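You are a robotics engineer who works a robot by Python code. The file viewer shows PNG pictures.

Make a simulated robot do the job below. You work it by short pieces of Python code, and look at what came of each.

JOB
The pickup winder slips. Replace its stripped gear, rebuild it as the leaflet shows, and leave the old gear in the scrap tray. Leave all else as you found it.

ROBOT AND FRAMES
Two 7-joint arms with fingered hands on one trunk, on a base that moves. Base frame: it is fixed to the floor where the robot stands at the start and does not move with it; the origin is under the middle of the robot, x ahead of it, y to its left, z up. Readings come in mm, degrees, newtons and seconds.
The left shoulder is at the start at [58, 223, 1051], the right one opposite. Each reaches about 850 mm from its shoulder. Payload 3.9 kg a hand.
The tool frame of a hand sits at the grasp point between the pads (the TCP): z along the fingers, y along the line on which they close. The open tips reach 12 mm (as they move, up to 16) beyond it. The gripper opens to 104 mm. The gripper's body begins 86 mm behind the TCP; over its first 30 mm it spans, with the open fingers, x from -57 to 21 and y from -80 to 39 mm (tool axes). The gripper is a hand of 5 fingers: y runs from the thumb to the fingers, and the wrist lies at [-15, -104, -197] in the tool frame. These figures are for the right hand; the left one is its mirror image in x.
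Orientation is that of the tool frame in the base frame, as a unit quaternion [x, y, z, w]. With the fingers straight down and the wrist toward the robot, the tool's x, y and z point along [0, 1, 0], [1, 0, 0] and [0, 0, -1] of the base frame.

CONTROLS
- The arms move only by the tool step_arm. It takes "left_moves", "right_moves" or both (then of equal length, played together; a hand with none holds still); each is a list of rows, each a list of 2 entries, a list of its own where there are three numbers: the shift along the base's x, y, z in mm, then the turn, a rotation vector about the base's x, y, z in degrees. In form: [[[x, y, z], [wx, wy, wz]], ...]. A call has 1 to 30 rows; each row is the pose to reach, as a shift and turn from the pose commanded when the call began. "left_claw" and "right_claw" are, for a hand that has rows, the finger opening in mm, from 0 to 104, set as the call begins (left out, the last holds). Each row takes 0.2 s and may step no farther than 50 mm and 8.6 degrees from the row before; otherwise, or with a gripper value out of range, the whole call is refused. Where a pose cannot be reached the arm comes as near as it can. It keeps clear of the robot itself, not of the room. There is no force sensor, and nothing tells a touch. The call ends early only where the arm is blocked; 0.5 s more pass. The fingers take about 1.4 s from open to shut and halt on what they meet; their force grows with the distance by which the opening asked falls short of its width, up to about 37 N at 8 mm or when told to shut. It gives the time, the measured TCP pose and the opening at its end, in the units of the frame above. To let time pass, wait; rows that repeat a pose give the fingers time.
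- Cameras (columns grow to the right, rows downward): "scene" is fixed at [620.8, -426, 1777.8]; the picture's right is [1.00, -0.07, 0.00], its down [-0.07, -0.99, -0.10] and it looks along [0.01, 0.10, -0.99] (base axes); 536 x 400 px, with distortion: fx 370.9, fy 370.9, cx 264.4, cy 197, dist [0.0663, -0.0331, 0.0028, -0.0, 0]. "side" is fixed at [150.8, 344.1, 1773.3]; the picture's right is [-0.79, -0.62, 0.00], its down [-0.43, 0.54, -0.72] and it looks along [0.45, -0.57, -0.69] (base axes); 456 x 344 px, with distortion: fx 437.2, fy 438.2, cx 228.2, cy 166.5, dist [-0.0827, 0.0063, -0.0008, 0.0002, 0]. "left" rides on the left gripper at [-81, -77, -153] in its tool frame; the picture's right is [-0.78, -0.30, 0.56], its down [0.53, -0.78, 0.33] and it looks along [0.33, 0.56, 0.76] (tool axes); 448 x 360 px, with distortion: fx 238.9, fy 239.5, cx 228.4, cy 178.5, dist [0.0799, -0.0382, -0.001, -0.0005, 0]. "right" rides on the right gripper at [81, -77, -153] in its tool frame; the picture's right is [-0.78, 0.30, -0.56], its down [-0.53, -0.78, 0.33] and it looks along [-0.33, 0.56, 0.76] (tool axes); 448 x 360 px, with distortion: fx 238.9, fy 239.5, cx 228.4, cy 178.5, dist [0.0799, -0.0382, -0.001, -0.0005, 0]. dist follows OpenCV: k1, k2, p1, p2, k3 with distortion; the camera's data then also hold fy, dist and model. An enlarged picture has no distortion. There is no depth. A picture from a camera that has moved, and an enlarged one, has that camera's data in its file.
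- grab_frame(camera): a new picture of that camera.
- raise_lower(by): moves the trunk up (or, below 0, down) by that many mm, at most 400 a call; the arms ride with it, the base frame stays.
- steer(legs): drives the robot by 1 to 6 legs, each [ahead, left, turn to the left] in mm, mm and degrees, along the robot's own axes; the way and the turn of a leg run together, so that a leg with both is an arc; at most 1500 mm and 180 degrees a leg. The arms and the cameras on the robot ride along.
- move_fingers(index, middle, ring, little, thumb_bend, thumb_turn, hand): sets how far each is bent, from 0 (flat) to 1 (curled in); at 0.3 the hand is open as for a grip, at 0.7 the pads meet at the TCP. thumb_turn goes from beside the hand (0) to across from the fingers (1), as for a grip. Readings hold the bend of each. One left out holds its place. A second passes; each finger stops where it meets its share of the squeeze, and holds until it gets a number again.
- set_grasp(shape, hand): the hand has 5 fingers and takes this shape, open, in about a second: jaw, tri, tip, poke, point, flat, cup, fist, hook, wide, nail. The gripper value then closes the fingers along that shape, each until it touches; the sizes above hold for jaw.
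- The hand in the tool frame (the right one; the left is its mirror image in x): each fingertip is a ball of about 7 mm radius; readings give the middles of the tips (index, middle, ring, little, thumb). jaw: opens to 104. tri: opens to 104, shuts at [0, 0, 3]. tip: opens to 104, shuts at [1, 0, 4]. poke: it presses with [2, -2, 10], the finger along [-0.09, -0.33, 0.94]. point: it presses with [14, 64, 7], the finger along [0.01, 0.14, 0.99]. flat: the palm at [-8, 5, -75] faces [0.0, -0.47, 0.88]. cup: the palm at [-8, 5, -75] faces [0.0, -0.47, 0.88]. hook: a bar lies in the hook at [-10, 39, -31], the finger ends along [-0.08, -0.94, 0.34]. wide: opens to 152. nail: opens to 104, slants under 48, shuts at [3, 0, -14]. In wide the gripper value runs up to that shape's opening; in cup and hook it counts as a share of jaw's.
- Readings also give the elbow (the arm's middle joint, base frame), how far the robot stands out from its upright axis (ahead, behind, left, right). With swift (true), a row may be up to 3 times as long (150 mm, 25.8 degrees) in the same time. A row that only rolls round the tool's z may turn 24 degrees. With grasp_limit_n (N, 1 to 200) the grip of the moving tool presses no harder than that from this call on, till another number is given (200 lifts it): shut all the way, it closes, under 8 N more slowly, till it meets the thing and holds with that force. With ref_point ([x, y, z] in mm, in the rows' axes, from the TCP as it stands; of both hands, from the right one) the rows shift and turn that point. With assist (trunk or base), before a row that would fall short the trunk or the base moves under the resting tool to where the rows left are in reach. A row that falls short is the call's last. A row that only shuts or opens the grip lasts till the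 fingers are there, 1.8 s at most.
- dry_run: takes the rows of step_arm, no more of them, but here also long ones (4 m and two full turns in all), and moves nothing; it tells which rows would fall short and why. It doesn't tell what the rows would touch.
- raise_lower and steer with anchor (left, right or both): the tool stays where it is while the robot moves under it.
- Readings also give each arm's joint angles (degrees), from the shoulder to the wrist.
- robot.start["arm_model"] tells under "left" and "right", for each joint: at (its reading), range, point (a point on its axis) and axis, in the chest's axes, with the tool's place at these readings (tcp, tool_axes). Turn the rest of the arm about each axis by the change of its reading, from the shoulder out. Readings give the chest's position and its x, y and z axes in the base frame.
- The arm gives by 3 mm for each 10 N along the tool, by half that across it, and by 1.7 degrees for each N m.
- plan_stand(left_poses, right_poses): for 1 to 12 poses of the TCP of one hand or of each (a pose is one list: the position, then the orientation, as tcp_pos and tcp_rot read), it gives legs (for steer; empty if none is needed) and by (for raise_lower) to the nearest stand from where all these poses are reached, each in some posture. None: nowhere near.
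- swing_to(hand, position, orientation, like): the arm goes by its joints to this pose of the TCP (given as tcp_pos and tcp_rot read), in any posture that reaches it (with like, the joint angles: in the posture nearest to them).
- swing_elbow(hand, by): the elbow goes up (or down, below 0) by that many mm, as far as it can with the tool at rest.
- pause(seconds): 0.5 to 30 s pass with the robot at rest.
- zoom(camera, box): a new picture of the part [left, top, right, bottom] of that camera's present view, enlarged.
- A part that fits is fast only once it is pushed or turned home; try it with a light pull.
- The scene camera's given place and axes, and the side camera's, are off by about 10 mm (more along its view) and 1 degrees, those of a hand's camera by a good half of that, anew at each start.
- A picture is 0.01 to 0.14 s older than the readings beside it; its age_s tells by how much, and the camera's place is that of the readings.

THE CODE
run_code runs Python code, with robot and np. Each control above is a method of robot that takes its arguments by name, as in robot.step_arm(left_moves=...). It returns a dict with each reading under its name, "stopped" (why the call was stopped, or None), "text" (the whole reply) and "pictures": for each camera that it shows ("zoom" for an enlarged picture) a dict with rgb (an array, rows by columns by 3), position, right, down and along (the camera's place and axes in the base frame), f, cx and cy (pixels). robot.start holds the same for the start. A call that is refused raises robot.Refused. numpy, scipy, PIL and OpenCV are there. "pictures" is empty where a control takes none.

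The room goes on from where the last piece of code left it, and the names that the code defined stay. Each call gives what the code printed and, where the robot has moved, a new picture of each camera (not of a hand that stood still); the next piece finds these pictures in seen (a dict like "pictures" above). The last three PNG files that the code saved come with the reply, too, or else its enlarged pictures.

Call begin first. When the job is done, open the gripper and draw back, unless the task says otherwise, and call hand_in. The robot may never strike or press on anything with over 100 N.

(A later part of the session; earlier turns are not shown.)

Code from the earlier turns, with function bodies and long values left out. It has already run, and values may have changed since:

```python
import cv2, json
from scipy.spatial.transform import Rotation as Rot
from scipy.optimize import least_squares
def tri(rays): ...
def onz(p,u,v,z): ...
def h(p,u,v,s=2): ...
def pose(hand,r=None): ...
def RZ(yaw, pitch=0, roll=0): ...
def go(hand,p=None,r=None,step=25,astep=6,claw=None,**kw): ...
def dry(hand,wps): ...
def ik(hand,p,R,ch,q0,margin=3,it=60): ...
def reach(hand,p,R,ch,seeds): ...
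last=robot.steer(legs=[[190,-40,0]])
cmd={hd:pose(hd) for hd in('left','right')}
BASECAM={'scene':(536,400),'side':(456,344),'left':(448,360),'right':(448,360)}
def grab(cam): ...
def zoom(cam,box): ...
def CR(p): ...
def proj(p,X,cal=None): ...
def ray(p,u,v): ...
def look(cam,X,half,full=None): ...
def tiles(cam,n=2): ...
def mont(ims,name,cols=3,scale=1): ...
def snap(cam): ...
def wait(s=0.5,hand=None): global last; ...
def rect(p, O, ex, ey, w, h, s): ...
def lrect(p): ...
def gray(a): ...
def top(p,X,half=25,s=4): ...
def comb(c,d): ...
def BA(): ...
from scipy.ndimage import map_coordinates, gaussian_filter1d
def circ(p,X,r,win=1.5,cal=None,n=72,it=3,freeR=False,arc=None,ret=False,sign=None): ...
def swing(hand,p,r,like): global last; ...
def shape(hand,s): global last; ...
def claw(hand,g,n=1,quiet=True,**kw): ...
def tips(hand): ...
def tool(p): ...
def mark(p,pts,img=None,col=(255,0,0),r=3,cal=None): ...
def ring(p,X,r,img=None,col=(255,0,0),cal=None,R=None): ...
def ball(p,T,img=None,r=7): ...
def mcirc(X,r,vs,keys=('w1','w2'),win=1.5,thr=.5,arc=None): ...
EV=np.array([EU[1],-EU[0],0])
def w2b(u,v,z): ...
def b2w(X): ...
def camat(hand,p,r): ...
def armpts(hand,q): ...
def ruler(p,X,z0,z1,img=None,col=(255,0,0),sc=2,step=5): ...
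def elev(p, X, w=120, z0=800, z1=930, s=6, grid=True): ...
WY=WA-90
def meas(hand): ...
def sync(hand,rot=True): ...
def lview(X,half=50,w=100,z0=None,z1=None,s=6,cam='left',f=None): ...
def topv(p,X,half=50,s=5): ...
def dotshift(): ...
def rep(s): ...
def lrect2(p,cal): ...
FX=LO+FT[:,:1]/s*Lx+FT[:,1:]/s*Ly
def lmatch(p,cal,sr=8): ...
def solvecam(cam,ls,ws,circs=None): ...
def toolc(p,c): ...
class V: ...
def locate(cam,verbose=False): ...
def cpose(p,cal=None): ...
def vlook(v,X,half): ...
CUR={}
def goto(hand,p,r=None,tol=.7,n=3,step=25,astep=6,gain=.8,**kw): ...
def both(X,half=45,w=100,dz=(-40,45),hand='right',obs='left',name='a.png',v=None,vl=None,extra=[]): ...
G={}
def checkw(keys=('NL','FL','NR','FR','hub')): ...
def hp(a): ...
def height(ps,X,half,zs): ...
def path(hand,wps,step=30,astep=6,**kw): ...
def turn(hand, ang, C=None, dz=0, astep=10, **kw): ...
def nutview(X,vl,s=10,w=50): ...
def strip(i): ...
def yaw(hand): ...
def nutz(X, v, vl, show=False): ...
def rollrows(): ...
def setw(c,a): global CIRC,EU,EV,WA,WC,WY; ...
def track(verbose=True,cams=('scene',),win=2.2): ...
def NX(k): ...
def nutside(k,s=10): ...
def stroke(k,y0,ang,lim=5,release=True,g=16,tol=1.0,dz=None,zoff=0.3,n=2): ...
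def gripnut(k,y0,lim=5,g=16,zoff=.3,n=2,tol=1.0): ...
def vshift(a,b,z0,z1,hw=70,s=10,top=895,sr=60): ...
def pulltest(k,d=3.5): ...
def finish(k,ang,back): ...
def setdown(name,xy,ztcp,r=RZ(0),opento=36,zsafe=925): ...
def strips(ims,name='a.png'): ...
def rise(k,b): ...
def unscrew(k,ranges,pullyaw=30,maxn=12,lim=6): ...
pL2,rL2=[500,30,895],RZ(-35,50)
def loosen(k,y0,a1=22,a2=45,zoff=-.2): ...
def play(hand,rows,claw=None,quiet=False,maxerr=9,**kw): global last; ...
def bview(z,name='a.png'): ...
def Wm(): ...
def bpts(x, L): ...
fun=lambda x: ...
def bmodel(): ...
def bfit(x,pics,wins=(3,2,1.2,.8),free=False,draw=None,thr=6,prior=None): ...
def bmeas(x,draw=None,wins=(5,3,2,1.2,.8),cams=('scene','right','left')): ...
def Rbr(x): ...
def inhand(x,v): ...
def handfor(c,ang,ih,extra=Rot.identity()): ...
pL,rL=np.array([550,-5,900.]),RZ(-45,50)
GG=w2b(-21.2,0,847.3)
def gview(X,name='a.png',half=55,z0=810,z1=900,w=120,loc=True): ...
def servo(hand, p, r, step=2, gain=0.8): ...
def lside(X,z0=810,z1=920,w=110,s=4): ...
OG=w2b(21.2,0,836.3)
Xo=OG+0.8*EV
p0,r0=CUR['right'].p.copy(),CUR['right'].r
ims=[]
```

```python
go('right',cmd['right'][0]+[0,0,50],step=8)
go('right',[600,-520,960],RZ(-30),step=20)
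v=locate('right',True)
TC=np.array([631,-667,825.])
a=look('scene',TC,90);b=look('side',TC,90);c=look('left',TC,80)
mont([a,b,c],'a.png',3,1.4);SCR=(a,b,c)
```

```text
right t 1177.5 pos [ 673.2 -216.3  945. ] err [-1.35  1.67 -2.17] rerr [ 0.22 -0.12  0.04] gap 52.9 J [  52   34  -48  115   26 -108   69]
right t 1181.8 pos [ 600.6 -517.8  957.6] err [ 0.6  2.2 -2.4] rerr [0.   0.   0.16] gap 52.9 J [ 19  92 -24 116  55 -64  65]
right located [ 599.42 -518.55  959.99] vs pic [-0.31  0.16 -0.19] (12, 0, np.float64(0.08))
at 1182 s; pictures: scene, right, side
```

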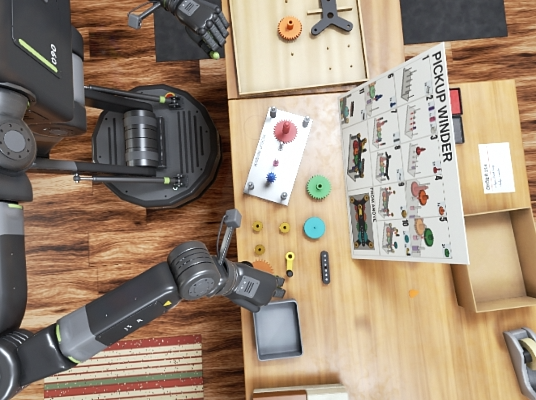

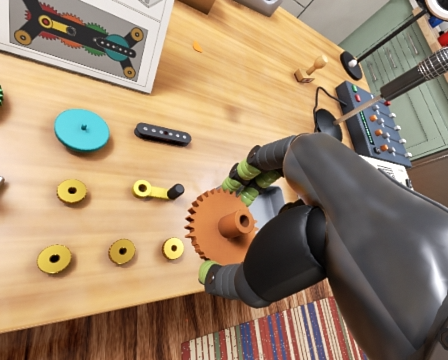

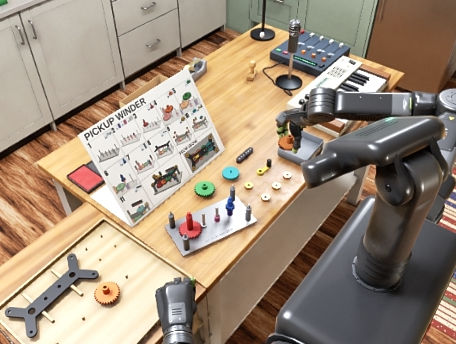

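View /workdir/runs/start0/a.png

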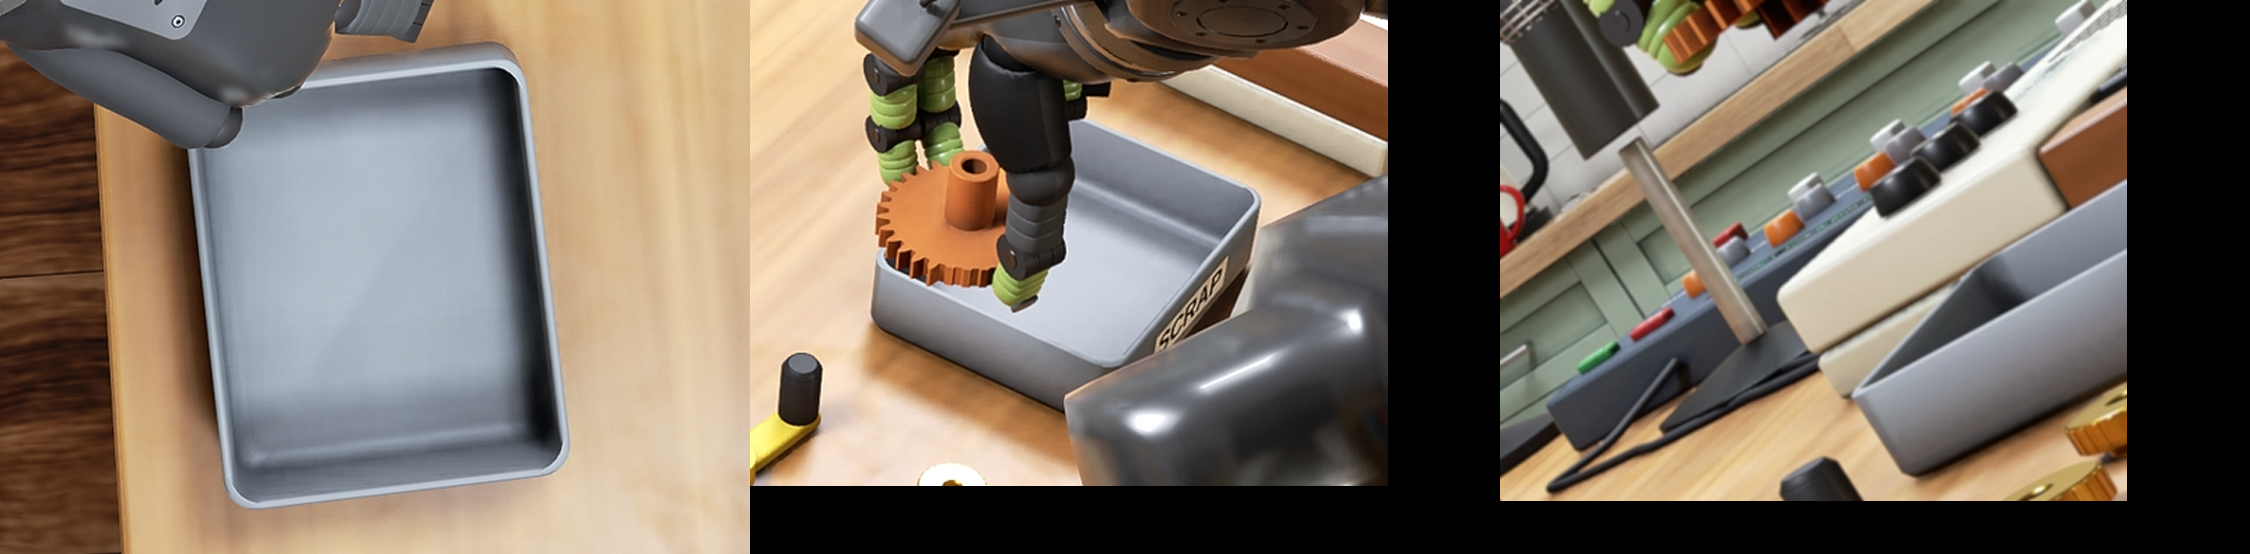

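```python
a,b,c=SCR
print(tri([h(a,234,500,1.4),h(b,1255-750,192,1.4)]),tri([h(a,518,66,1.4),h(b,881-750,256,1.4),h(c,1860-1500,393,1.4)]))
X1=tri([h(a,234,500,1.4),h(b,1255-750,192,1.4)])[0];X2=tri([h(a,518,66,1.4),h(b,881-750,256,1.4)])[0];TC=(X1+X2)/2;print(TC)
print([onz(a,u/1.4,v/1.4,TC[2]) for u,v in[(212,300),(537,250),(400,487),(370,82)]])
print(dry('right',[([TC[0],TC[1],930],RZ(-55)),([TC[0],TC[1],828],RZ(-55))]))
```

```text
(array([ 581.21, -727.77,  838.04]), [0.7442845477588007, 0.7442845477588588]) (array([ 679.4 , -603.93,  834.92]), [1.6228927260360404, 1.2961412019393483, 1.2573163050352896])
[ 630.29 -665.25  837.69]
[array([ 578.18, -667.08,  837.69]), array([ 681.6 , -659.32,  837.69]), array([ 632.81, -728.27,  837.69]), array([ 633.06, -603.67,  837.69])]
every row is in reach
right fingertips at the last pose, as now bent (base frame): [[657.0, -688.0, 821.0], [641.0, -696.0, 821.0], [606.0, -675.0, 890.0], [596.0, -681.0, 895.0], [610.0, -637.0, 822.0]]
at 1182 s; pictures: scene, side
```

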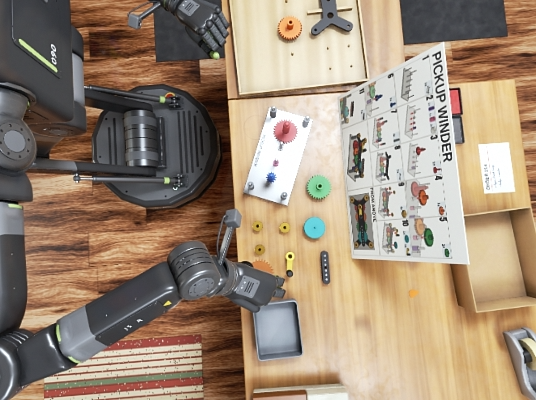

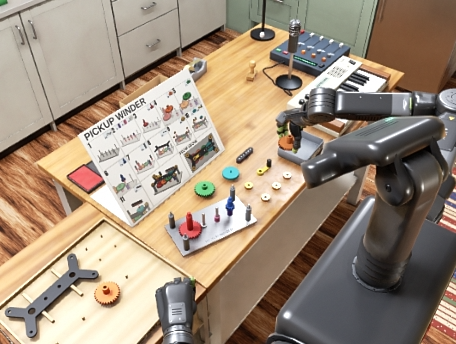

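```python
rS=RZ(-55);cS=TC[:2]+rS.apply([0,-1.5,0])[:2]
go('right',[cS[0],cS[1],930],rS);go('right',[cS[0],cS[1],870],step=15);wait(.5)
pm=(tool(grab('right'))[0]+pose('right')[0]+[0,-1,1.5])/2;print(pm)
go('right',cmd['right'][0]+[cS[0]-pm[0],cS[1]-pm[1],836-pm[2]],step=5);wait(.5)
pm=(tool(grab('right'))[0]+pose('right')[0]+[0,-1,1.5])/2;print(pm)
go('right',cmd['right'][0]+[0,0,828-pm[2]],step=2)
a=look('right',pm,70);claw('right',64,4);b=look('right',pm,70)
go('right',cmd['right'][0]+[0,0,50],step=5);go('right',cmd['right'][0]+[0,0,70]);go('right',[620,-450,990],RZ(0))
c=look('scene',TC,90);mont([a,b,c],'a.png',3,1.2)
```

```text
right t 1183.6 pos [ 628.9 -660.9  926. ] err [-0.53  3.12 -4.  ] rerr [ 0.44  0.14 -0.09] gap 52.7 J [ 26  78 -23  88  47 -73  62]
right t 1185.3 pos [ 629.3 -663.3  865.2] err [-0.13  0.72 -4.8 ] rerr [0.44 0.14 0.17] gap 52.7 J [ 23  74 -27  84  42 -66  66]
[ 629.52 -664.8   867.41]
right t 1187.7 pos [ 628.9 -664.1  837.1] err [-0.44 -0.85 -1.49] rerr [0.44 0.14 0.17] gap 52.7 J [ 22  72 -28  82  40 -63  66]
[ 628.76 -664.31  838.65]
right t 1189.6 pos [ 628.3 -662.7  824.7] err [-1.04  0.55 -3.24] rerr [0.33 0.1  0.17] gap 52.7 J [ 21  71 -28  81  39 -62  67]
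right t 1194.0 pos [ 629.4 -662.8  874.7] err [ 0.06  0.45 -3.24] rerr [0.44 0.14 0.17] gap 67.1 J [ 23  75 -26  85  43 -67  65]
right t 1195.1 pos [ 630.5 -661.9  946.1] err [ 1.16  1.35 -1.84] rerr [0.33 0.1  0.17] gap 67.1 J [ 29  78 -23  88  47 -75  61]
right t 1197.8 pos [ 618.2 -449.6  986.2] err [-1.8  0.4 -3.8] rerr [ 0.08 -0.08 -0.08] gap 67.1 J [ 26  83 -20 116  68 -64  32]
at 1198 s; pictures: scene, right, side, a.png
```

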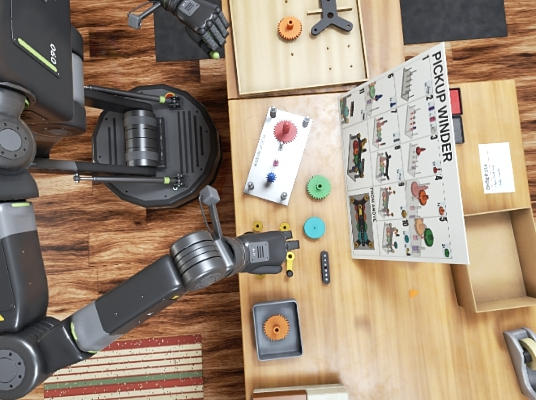

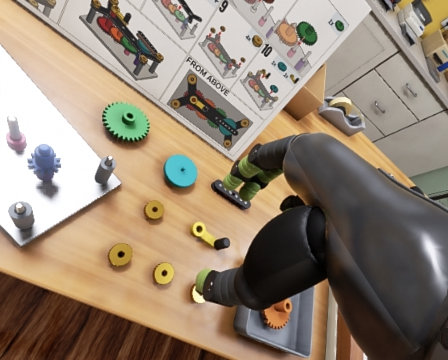

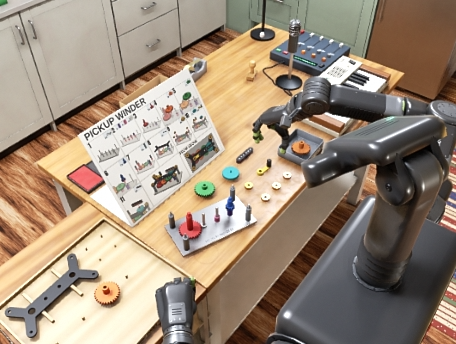

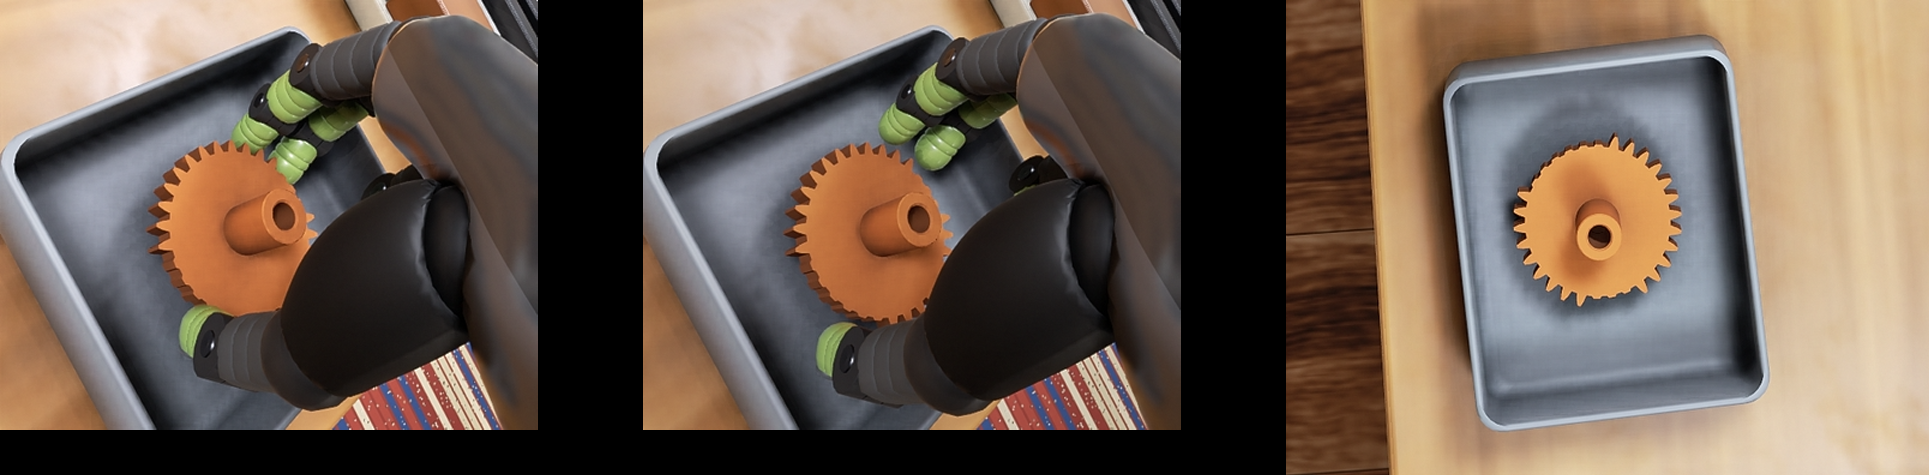

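```python
def circ3(X,r,ps,win=1.5,thr=.45,verbose=True):
    X=np.array(X,float)
    for it in range(3):
        rs=[];q=[]
        for p in ps:
            f=circ(p,X,r,win if it==0 else 1.,freeR=True)
            if f and f[2]>thr:o=cpose(p)[0];d=f[0]-o;rs.append((o,d/np.linalg.norm(d)));q.append((round(f[1],2),round(f[2],2)))
        if len(rs)<2:print('circ3 failed',q);return None
        X,e=tri(rs)
    if verbose:print('circ3',X,np.round(e,2),q)
    return X
NG=np.array([721.6,94,848.])
ps=[look('scene',NG,40),look('side',NG,40)]
NGt=circ3(NG,8.3,ps);circ3(NG,4.9,ps)
go('left',pL2,rL2)
wps=[([690,-200,1000],RZ(30)),([NG[0],NG[1],960],RZ(75)),([NG[0],NG[1],828],RZ(75))]
print(dry('right',wps))
```

```text
circ3 [721.73  94.24 846.58] [0.02 0.02] [(np.float64(8.18), 0.9), (np.float64(8.11), 0.94)]
circ3 [721.64  94.21 846.75] [0.03 0.03] [(np.float64(4.26), 1.0), (np.float64(4.21), 1.0)]
left t 1198.9 pos [499.4  30.8 893.6] err [-0.6  0.8 -1.4] rerr [ 0.25 -0.17 -0.09] gap 0.0 J [-24  37 -27 136 -31 -11  47]
every row is in reach
right fingertips at the last pose, as now bent (base frame): [[723.0, 135.0, 820.0], [740.0, 130.0, 821.0], [743.0, 81.0, 881.0], [754.0, 78.0, 887.0], [711.0, 56.0, 822.0]]
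at 1199 s; pictures: scene, left, side, 2414_zoom.png, 2416_zoom.png
```

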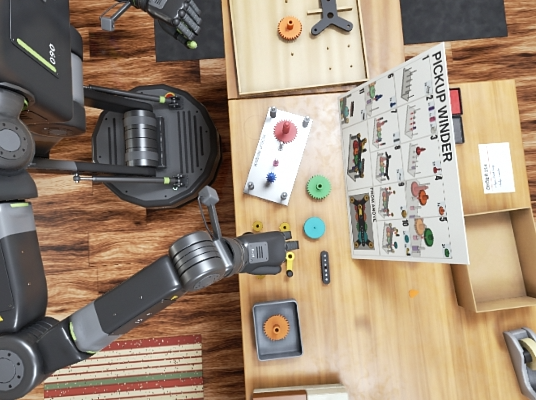

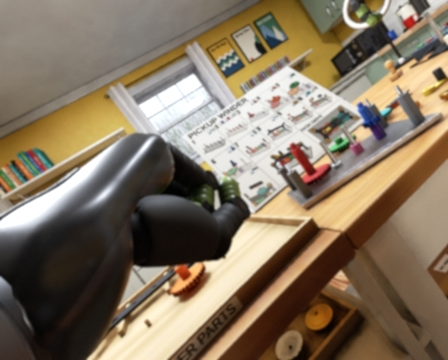

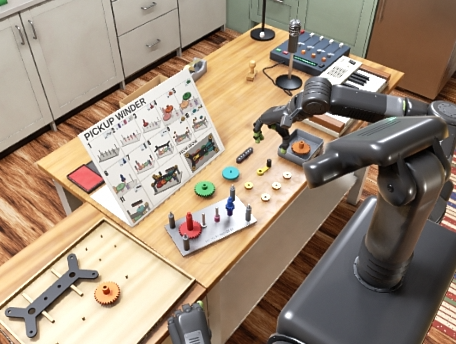

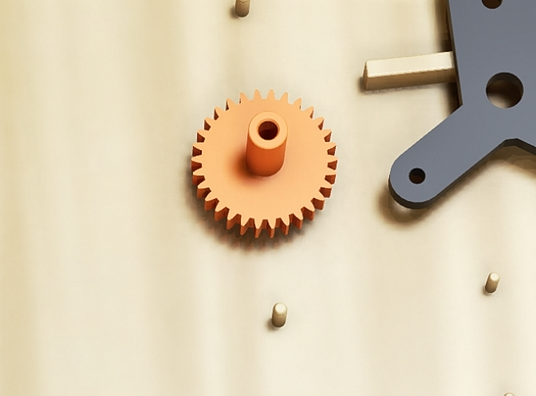

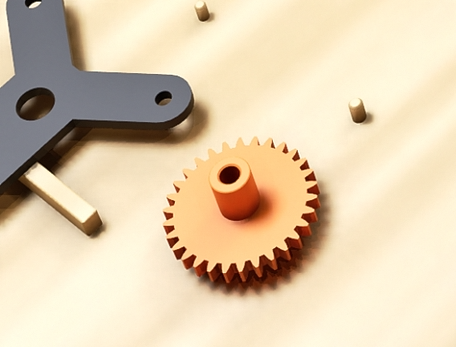

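```python
claw('right',76)
path('right',wps[:2])
CIRC={'h':(NGt,8.15),'b':(NGt+[0,0,.1],4.25)}
def locate(cam,verbose=False):
    f=grab(cam);W_,H=BASECAM[cam];uv=proj(f,FX);o,R=cpose(f)
    ok=(uv[:,0]>5)&(uv[:,0]<W_-5)&(uv[:,1]>5)&(uv[:,1]<H-5)&((FX-o)@R[:,2]>50)
    if cam=='right':ok&=~((uv[:,0]>245)&(uv[:,1]>140))
    if cam=='left':ok&=~((uv[:,0]<205)&(uv[:,1]>140))
    ls=[]
    if ok.sum()>4:
        lo=np.maximum(uv[ok].min(0)-12,0);hi=np.minimum(uv[ok].max(0)+12,[W_,H]);mid=(lo+hi)/2
        if hi[0]-lo[0]>200: ls=[zoom(cam,[lo[0],lo[1],mid[0]+10,hi[1]]),zoom(cam,[mid[0]-10,lo[1],hi[0],hi[1]])]
        elif hi[1]-lo[1]>180: ls=[zoom(cam,[lo[0],lo[1],hi[0],mid[1]+10]),zoom(cam,[lo[0],mid[1]-10,hi[0],hi[1]])]
        else: ls=[zoom(cam,[*lo,*hi])]
    ws=[]
    if CIRC and (cam=='right' or REFPTS is not None):
        for X in(REFPTS if REFPTS is not None else (w2b(75,0,875),w2b(-70,0,875))):
            u,v=proj(f,X)
            if -30<u<W_+30 and (u<300 or cam=='left') and -30<v<H+30 and (X-o)@R[:,2]>50:ws.append(look(cam,X,70 if REFPTS is None else 45,f))
    c,nl,nw,e=solvecam(cam,ls,ws)
    v=V();v.f=f;v.c=c;v.cam=cam;v.p,v.r=toolc(f,c);v.n=(nl,nw,round(float(e),2));f['cal']=c
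    if verbose:print(cam,'located',v.p,'vs pic',v.p-tool(f)[0],v.n)
    return v
REFPTS=[NGt]
v=goto('right',[NGt[0],NGt[1],865],RZ(75),n=1,tol=1,step=15)
v=goto('right',[NGt[0],NGt[1],825],RZ(75),n=2,tol=.9,step=6)
a=vlook(v,NGt-[0,0,15],55);b=look('left',NGt-[0,0,10],60);mont([cv2.resize(a['rgb'],None,fx=1.6,fy=1.6),elev(b,NGt,130,795,875,7)],'a.png',2)
```

```text
right t 1205.2 pos [718.4  93.5 959.7] err [-3.2 -0.5 -0.3] rerr [-0.2   0.26  0.07] gap 79.4 J [ 71  -2 -56  62  68 -73 -23]
right at [721.49  95.03 863.74] e [-0.24  0.79 -1.26] er [-0.16 -0.22  0.14] it 1 (0, 1, 0.07) J [ 66  -2 -66  56  72 -60 -28]
right at [721.49  93.88 824.26] e [-0.24 -0.36 -0.74] er [-0.05  0.07 -0.19] it 2 (0, 2, 0.21) J [ 68  -2 -78  51  82 -51 -31]
at 1213 s; pictures: scene, right, side, a.png
```

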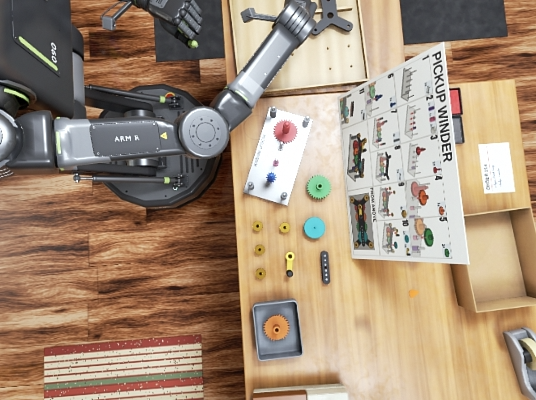

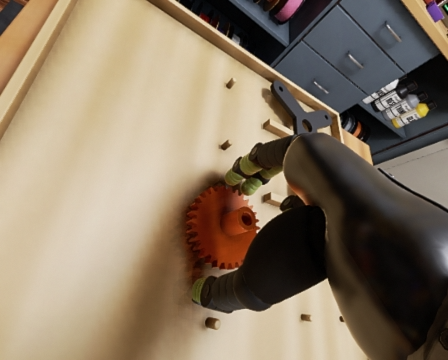

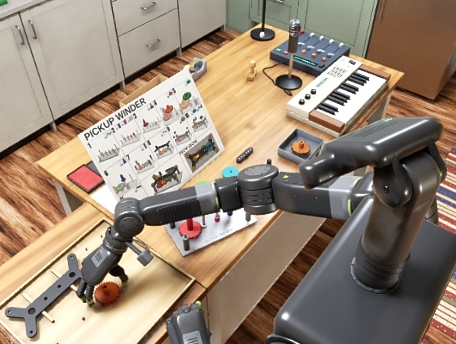

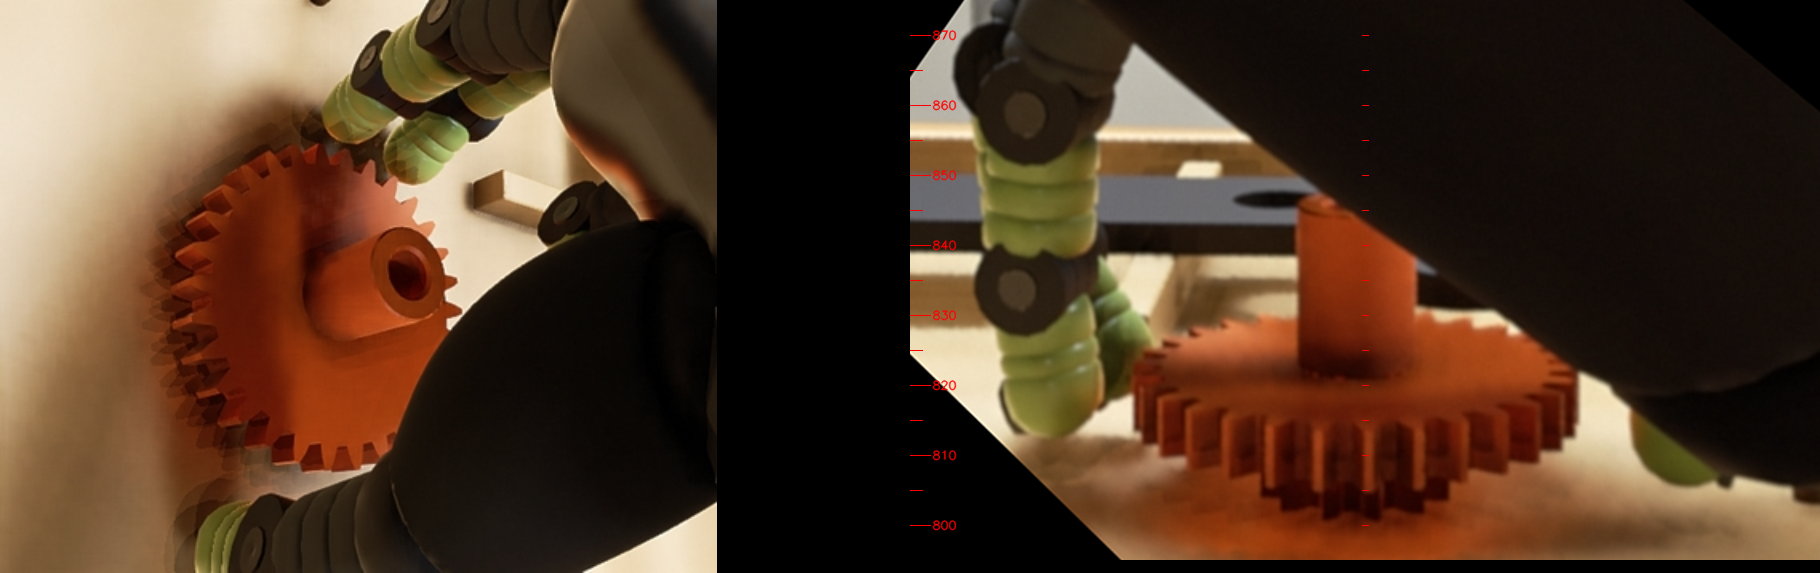

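```python
go('right',cmd['right'][0]+[0,0,.7],quiet=True)
claw('right',66,2,grasp_limit_n=6);claw('right',50,4);print(last['right_finger_gap'],tips('right')[[0,1,4]].tolist())
go('right',cmd['right'][0]+[0,0,20],step=2);b=look('left',NGt+[0,0,0],60);e1=elev(b,NGt,130,795,875,6)
go('right',cmd['right'][0]+[0,0,100],step=12)
REFPTS=None;track();OG=w2b(21.2,0,836.3)
path('right',[([700,-100,955],RZ(30)),([OG[0],OG[1],945],RZ(WY))],step=20,astep=5)
go('left',pL,rL);wait(.5)
v=goto('right',[OG[0],OG[1],905],RZ(WY),n=1,tol=1,step=6);print(tips('right')[[0,1,4]].tolist())
a,b=gview(w2b(21.2,0,900),z0=850,z1=940);mont([e1],'b.png')
```

```text
58.0 [[7.7, 36.5, 3.7], [-9.4, 36.9, 4.5], [0.6, -36.4, 2.8]]
right t 1219.0 pos [720.8  95.3 845.4] err [-0.93  1.06 -0.3 ] rerr [ 0.    0.   -0.17] gap 58.1 J [ 70   0 -78  54  82 -53 -28]
right t 1221.2 pos [722.   93.2 944.2] err [ 0.27 -1.04 -1.5 ] rerr [ 0.    0.   -0.17] gap 58.1 J [ 79   2 -75  61  84 -61 -21]
winder [-0.55 -0.07] -0.43 ['sNR', 'sFR', 'sNL', 'sFL'] res 0.08
right t 1226.5 pos [ 675.1 -217.   945.2] err [1.75 1.65 0.2 ] rerr [-0.15 -0.38  0.14] gap 57.3 J [ 74  43 -77 115  41 -95  87]
left t 1228.4 pos [551.2  -4.2 901.5] err [1.2 0.8 1.5] rerr [ 0.14 -0.25  0.28] gap 0.0 J [  2  43 -42 128 -18 -12  48]
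right at [ 673.21 -218.28  904.43] e [-0.14  0.36 -0.57] er [0.01 0.17 0.19] it 1 (96, 3, 0.08) J [ 70  42 -79 113  37 -92  88]
[[9.7, 37.3, 4.3], [-9.4, 36.9, 4.5], [0.0, -37.0, 3.2]]
TCP [ 21.49  -0.26 904.43] (96, 3, 0.08)
at 1232 s; pictures: scene, right, left, side, a.png, b.png
```

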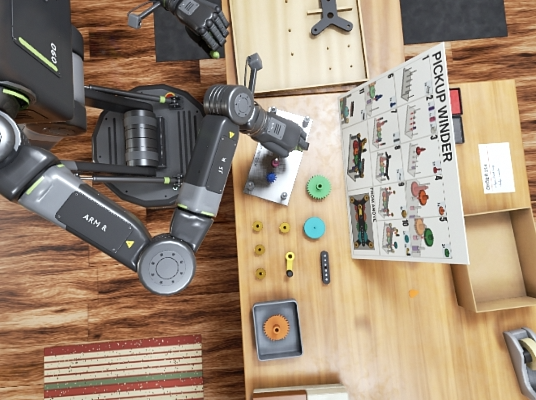

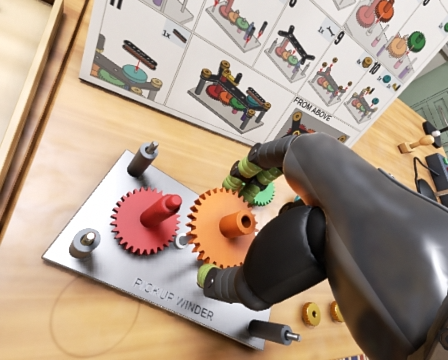

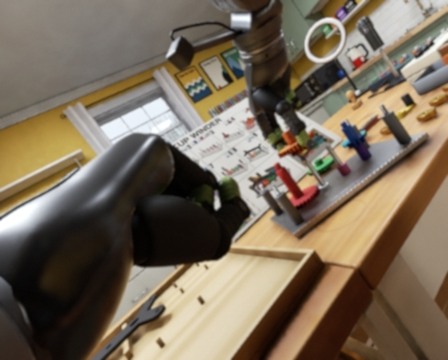

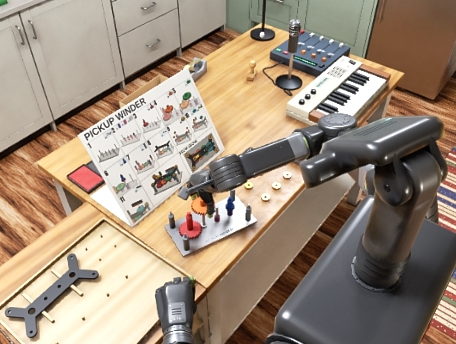

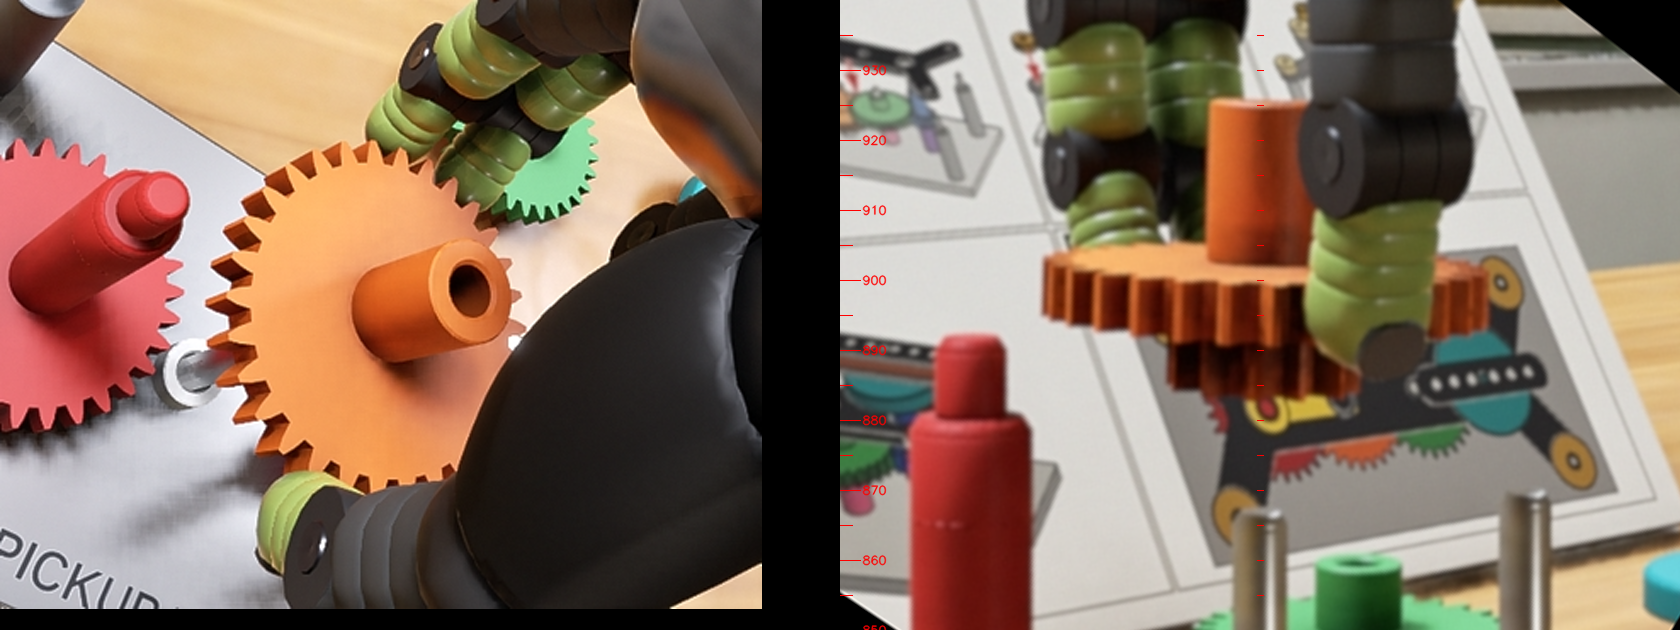

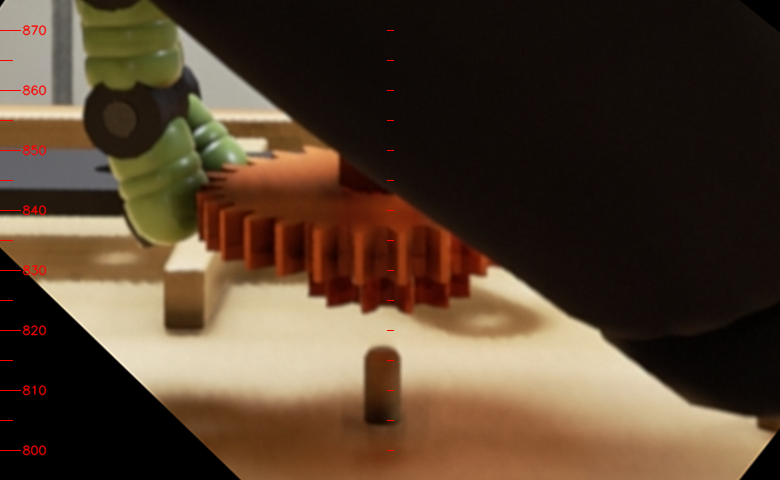

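```python
GPAR=dict(rt=31.7,rr=27.6,wt=.75,wr=2.15)
def gearpts(N=30,rt=None,rr=None,wt=None,wr=None):
    rt=rt or GPAR['rt'];rr=rr or GPAR['rr'];wt=wt or GPAR['wt'];wr=wr or GPAR['wr'];Pn=[]
    nf=np.array([wr-wt,rt-rr]);nf/=np.linalg.norm(nf)
    loc=[((rt,0),(1,0))]+[((rr+(rt-rr)*t,s*(wr+(wt-wr)*t)),(nf[0],s*nf[1])) for t in(.35,.65) for s in(1,-1)]
    for i in range(N):
        a=2*np.pi*i/N;R=np.array([[np.cos(a),-np.sin(a)],[np.sin(a),np.cos(a)]])
        for q,n in loc:Pn.append((*(R@q),*(R@n)))
        b=a+np.pi/N;Pn.append((rr*np.cos(b),rr*np.sin(b),np.cos(b),np.sin(b)))
    return np.array(Pn)
def circpts(r,n=40):
    a=np.linspace(0,2*np.pi,n,endpoint=False);return np.c_[r*np.cos(a),r*np.sin(a),np.cos(a),np.sin(a)]
def Rx(x):return Rot.from_rotvec(np.radians([x[3],x[4],0]))*Rot.from_euler('z',x[5],degrees=True)
def edgefit(x,sets,wins=(2,1.2,.7,.5),prior=(3,3,3,3,3,10),draw=None,thr=5):
    # sets: (picture, function(x,cam position)->(local points, local normals))
    x=np.array(x,float);x0=x.copy()
    for win in wins:
        O=[]
        for p,fn in sets:
            g=cv2.GaussianBlur(p['rgb'].astype(np.float32),(0,0),.6);o=cpose(p)[0];R=Rx(x);L,N,Tg=fn(R.inv().apply(o-x[:3]))
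            X=x[:3]+R.apply(L);a=proj(p,X);tg=proj(p,X+R.apply(Tg)*.3)-a;nn=np.c_[-tg[:,1],tg[:,0]];nn/=np.linalg.norm(nn,axis=1)[:,None]+1e-9
            sc_=p['f']/np.linalg.norm(X-o,axis=1);t=np.linspace(-1,1,31)[None,:]*np.maximum(win*sc_,2)[:,None];m=a[:,None,:]+t[...,None]*nn[:,None,:]
            ok=((m[...,0]>1)&(m[...,0]<g.shape[1]-2)&(m[...,1]>1)&(m[...,1]<g.shape[0]-2)).all(1)
            pr=np.stack([map_coordinates(g[...,c],[m[...,1],m[...,0]],order=1,mode='nearest') for c in range(3)],-1)
            gr=np.linalg.norm(np.gradient(gaussian_filter1d(pr,1.2,axis=1),axis=1),axis=-1)/(t[:,1]-t[:,0])[:,None]
            j=gr.argmax(1);I=np.arange(len(j));ok&=(j>0)&(j<30)&(gr[I,j]>thr)
            O.append((p,L[ok],(a+t[I,j][:,None]*nn)[ok],nn[ok]))
        fun=lambda y:np.concatenate([((proj(p,y[:3]+Rx(y).apply(L))-U)*nn).sum(1) for p,L,U,nn in O if len(L)]+[(y-x0)/np.array(prior)*.4])
        so=least_squares(fun,x,loss='cauchy',f_scale=max(.35,win*.6));x=so.x
    if draw:
        ims=[]
        for p,L,U,nn in O:
            im=cv2.resize(p['rgb'],None,fx=1.8,fy=1.8,interpolation=cv2.INTER_CUBIC)
            for q in proj(p,x[:3]+Rx(x).apply(L)):cv2.circle(im,(int(round((q[0]+.5)*1.8-.5)),int(round((q[1]+.5)*1.8-.5))),1,(0,0,255),-1)
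            ims.append(im)
        mont(ims,draw,2)
    return x,[len(o[1]) for o in O],round(float((np.abs(so.fun)<.6).mean()),2)
def flat(Q,z):
    return np.c_[Q[:,:2],np.full(len(Q),z)],np.c_[Q[:,2:4],np.zeros(len(Q))],np.c_[-Q[:,3],Q[:,2],np.zeros(len(Q))]
def cyl(o,r,z0,z1,n=8):
    d=o[:2]/np.linalg.norm(o[:2]);s=np.array([-d[1],d[0]]);zz=np.linspace(z0,z1,n)
    L=np.vstack([np.c_[np.tile(sg*r*s,(n,1)),zz] for sg in(1,-1)]);return L,L*0,np.tile([0,0,1.],(2*n,1))
def cat(*a):return tuple(np.vstack([b[i] for b in a]) for i in range(3))
def gear_top(hub):return lambda o:cat(flat(gearpts(),0),flat(circpts(8.25),hub),flat(circpts(4.25,24),hub),cyl(o,8.4,2,hub-2))
def gear_side(hub):
    def fn(o):
        Q=gearpts();d=o[:2]/np.linalg.norm(o[:2]);near=(Q[:,:2]@d)>3;C=circpts(8.3,60);far=(C[:,:2]@d)<-2
        return cat(cyl(o,8.4,2,hub-2,14),flat(C[far],hub),flat(Q[near][::6],-8),flat(Q[::6],0))
    return fn
def gearpose(X,hub,draw='a.png',phase=None,loc=True):
    v=locate('right') if loc else CUR['right'];vl=locate('left') if loc else CUR['left'];CUR['right']=v;CUR['left']=vl
    a=vlook(v,X[:3]+[0,0,5],42);b=vlook(vl,X[:3],45);best=None
    for ph in(np.arange(0,12,2.) if phase is None else [phase]):
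        r=edgefit(np.r_[X[:3],X[3:5] if len(X)>3 else [0,0],ph],[(a,gear_top(hub)),(b,gear_side(hub))])
        if best is None or r[2]*sum(r[1])>best[2]*sum(best[1]):best=r
    x,n,q=edgefit(best[0],[(a,gear_top(hub)),(b,gear_side(hub))],wins=(.7,.5),draw=draw)
    print('gear top centre',b2w(x[:3]),'tilt',x[3:5],'phase',round(x[5],1),n,q,'bottom',b2w(x[:3]+Rx(x).apply([0,0,-19])));return x
xg=gearpose(w2b(21,0,902.3),23.5,loc=False)
```

```text
gear top centre [ 20.32  -0.82 901.95] tilt [ 1.09 -1.57] phase 7.9 [232, 86] 0.49 bottom [ 20.85  -0.46 882.96]
at 1232 s; pictures: a.png
```

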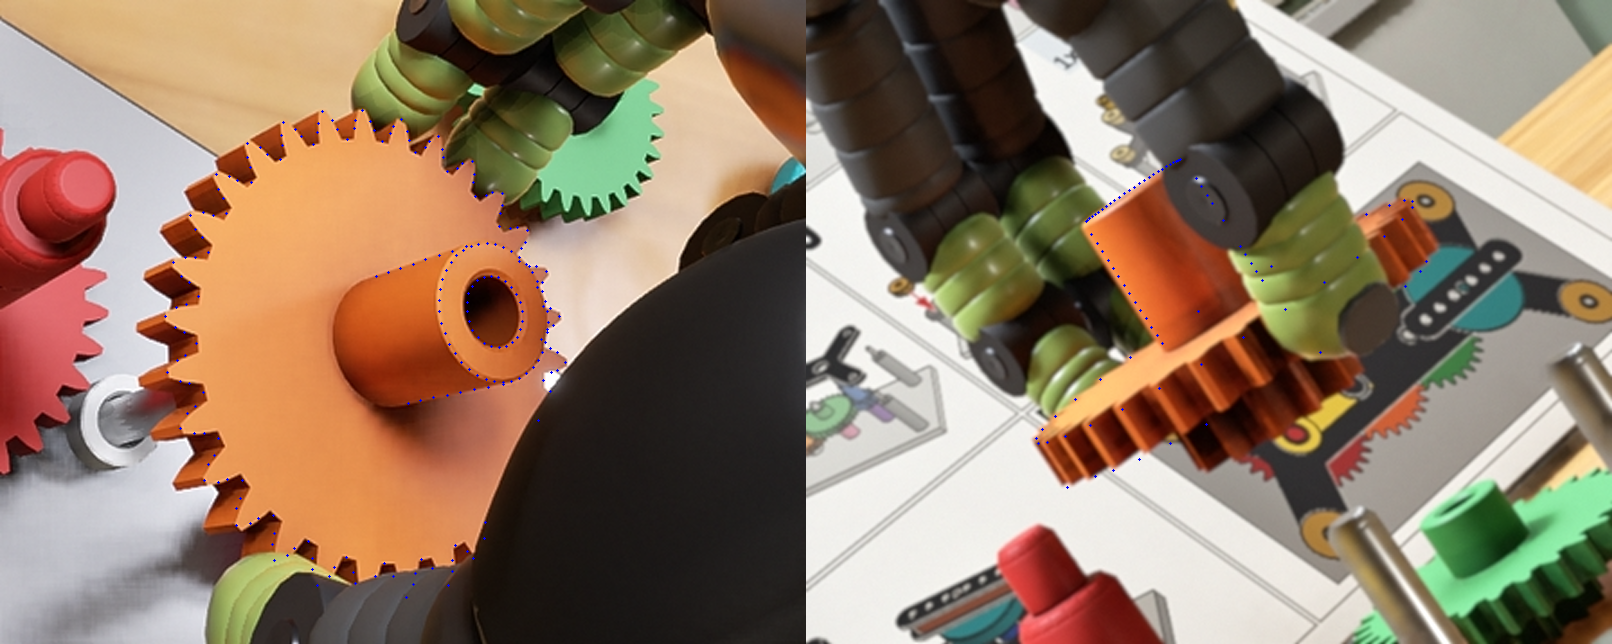

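```python
def toppose(p,X,N=30,par={},phs=None,fix=True):
    best=None
    for ph in(np.arange(0,360/N,360/N/8) if phs is None else phs):
        r=edgefit(np.r_[X,0,0,ph],[(p,lambda o:flat(gearpts(N,**par),0))],wins=(1.2,.7,.5),prior=(2,2,.01,.01,.01,10))
        if best is None or r[2]*sum(r[1])>best[2]*sum(best[1]):best=r
    return best
a=vlook(CUR['right'],w2b(63.5,0,825),45);xr,n,q=toppose(a,w2b(63.5,0,825.3));print(b2w(xr[:3]),xr[5],n,q)
def pinion_view(x,p,s=14):
    im=elev(p,x[:3],44,x[2]-24,x[2]-2,s,grid=False);o=cpose(p)[0];n=x[:3]-o;n[2]=0;n/=np.linalg.norm(n);ex=np.array([n[1],-n[0],0]);out=[]
    for k in range(5):
        ph=x[5]+12*k;i2=im.copy()
        for t in ph+30*np.arange(12):
            for w in(-.65,.65):
                e=np.array([np.cos(np.radians(t)),np.sin(np.radians(t)),0]);d=13.7*e+w*np.array([-e[1],e[0],0])
                if d@n<3:
                    Q=x[:3]+Rx(np.r_[x[:5],0]).apply(d+[0,0,-19]);r_=Q-o;Q=o+r_*(((x[:3]-o)@n)/(r_@n))
                    u=((Q-x[:3])@ex+22)*s;vv=(x[2]-2-Q[2])*s;cv2.line(i2,(int(u),int(vv)),(int(u),int(vv)+25),(0,255,255),1)
        cv2.putText(i2,'%.1f'%(ph%30),(5,20),0,.7,(0,0,255),2);out.append(i2)
    return out
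b=vlook(CUR['left'],xg[:3]-[0,0,12],30)
mont([np.clip(i.astype(float)*1.5,0,255).astype(np.uint8) for i in pinion_view(xg,b)],'a.png',2)
```

```text
[ 63.28   0.69 825.3 ] 7.727862305273723 [176] 0.65
at 1232 s; pictures: a.png
```

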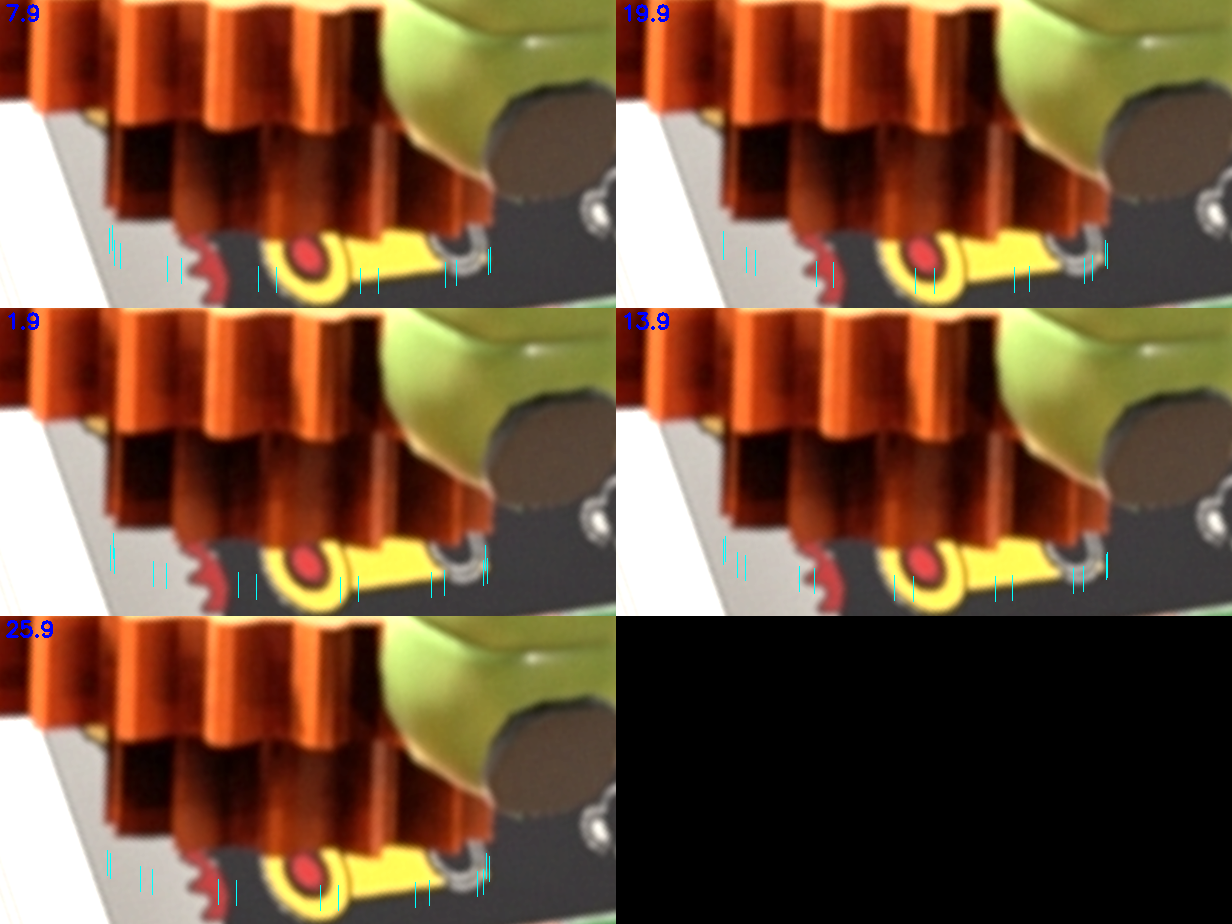

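```python
def gih(x,v):return v.r.inv().apply(x[:3]-v.p),v.r.inv()*Rx(x)
def ghand(c,ph,ih):
    r=Rot.from_euler('z',ph,degrees=True)*ih[1].inv();return np.array(c,float)-r.apply(ih[0]),r
IH=gih(xg,CUR['right']);PH=xg[5]-15.5
p,r=ghand(w2b(21.2,0,891),PH,IH)
go('right',[p[0],p[1],903],r,astep=4);v=goto('right',p,r,n=2,tol=.5,step=4)
xg=gearpose(np.r_[w2b(21.2,0,891),0,0],23.5,phase=PH,loc=True);mont([lside(OG,850,920,90,8)],'b.png')
```

```text
right t 1233.5 pos [ 675.4 -217.   903.7] err [0.83 1.01 0.7 ] rerr [-0.2   0.08  0.39] gap 57.5 J [  70   36  -78  108   38 -104   99]
right at [ 674.31 -217.92  892.48] e [-0.26  0.1  -0.96] er [-0.17  0.15  0.26] it 2 (74, 2, 0.05) J [  69   36  -79  107   37 -102  100]
gear top centre [ 20.9   -0.13 889.6 ] tilt [-0.21  0.07] phase -7.3 [231, 68] 0.51 bottom [ 20.83  -0.13 870.6 ]
at 1238 s; pictures: scene, right, side, a.png, b.png
```

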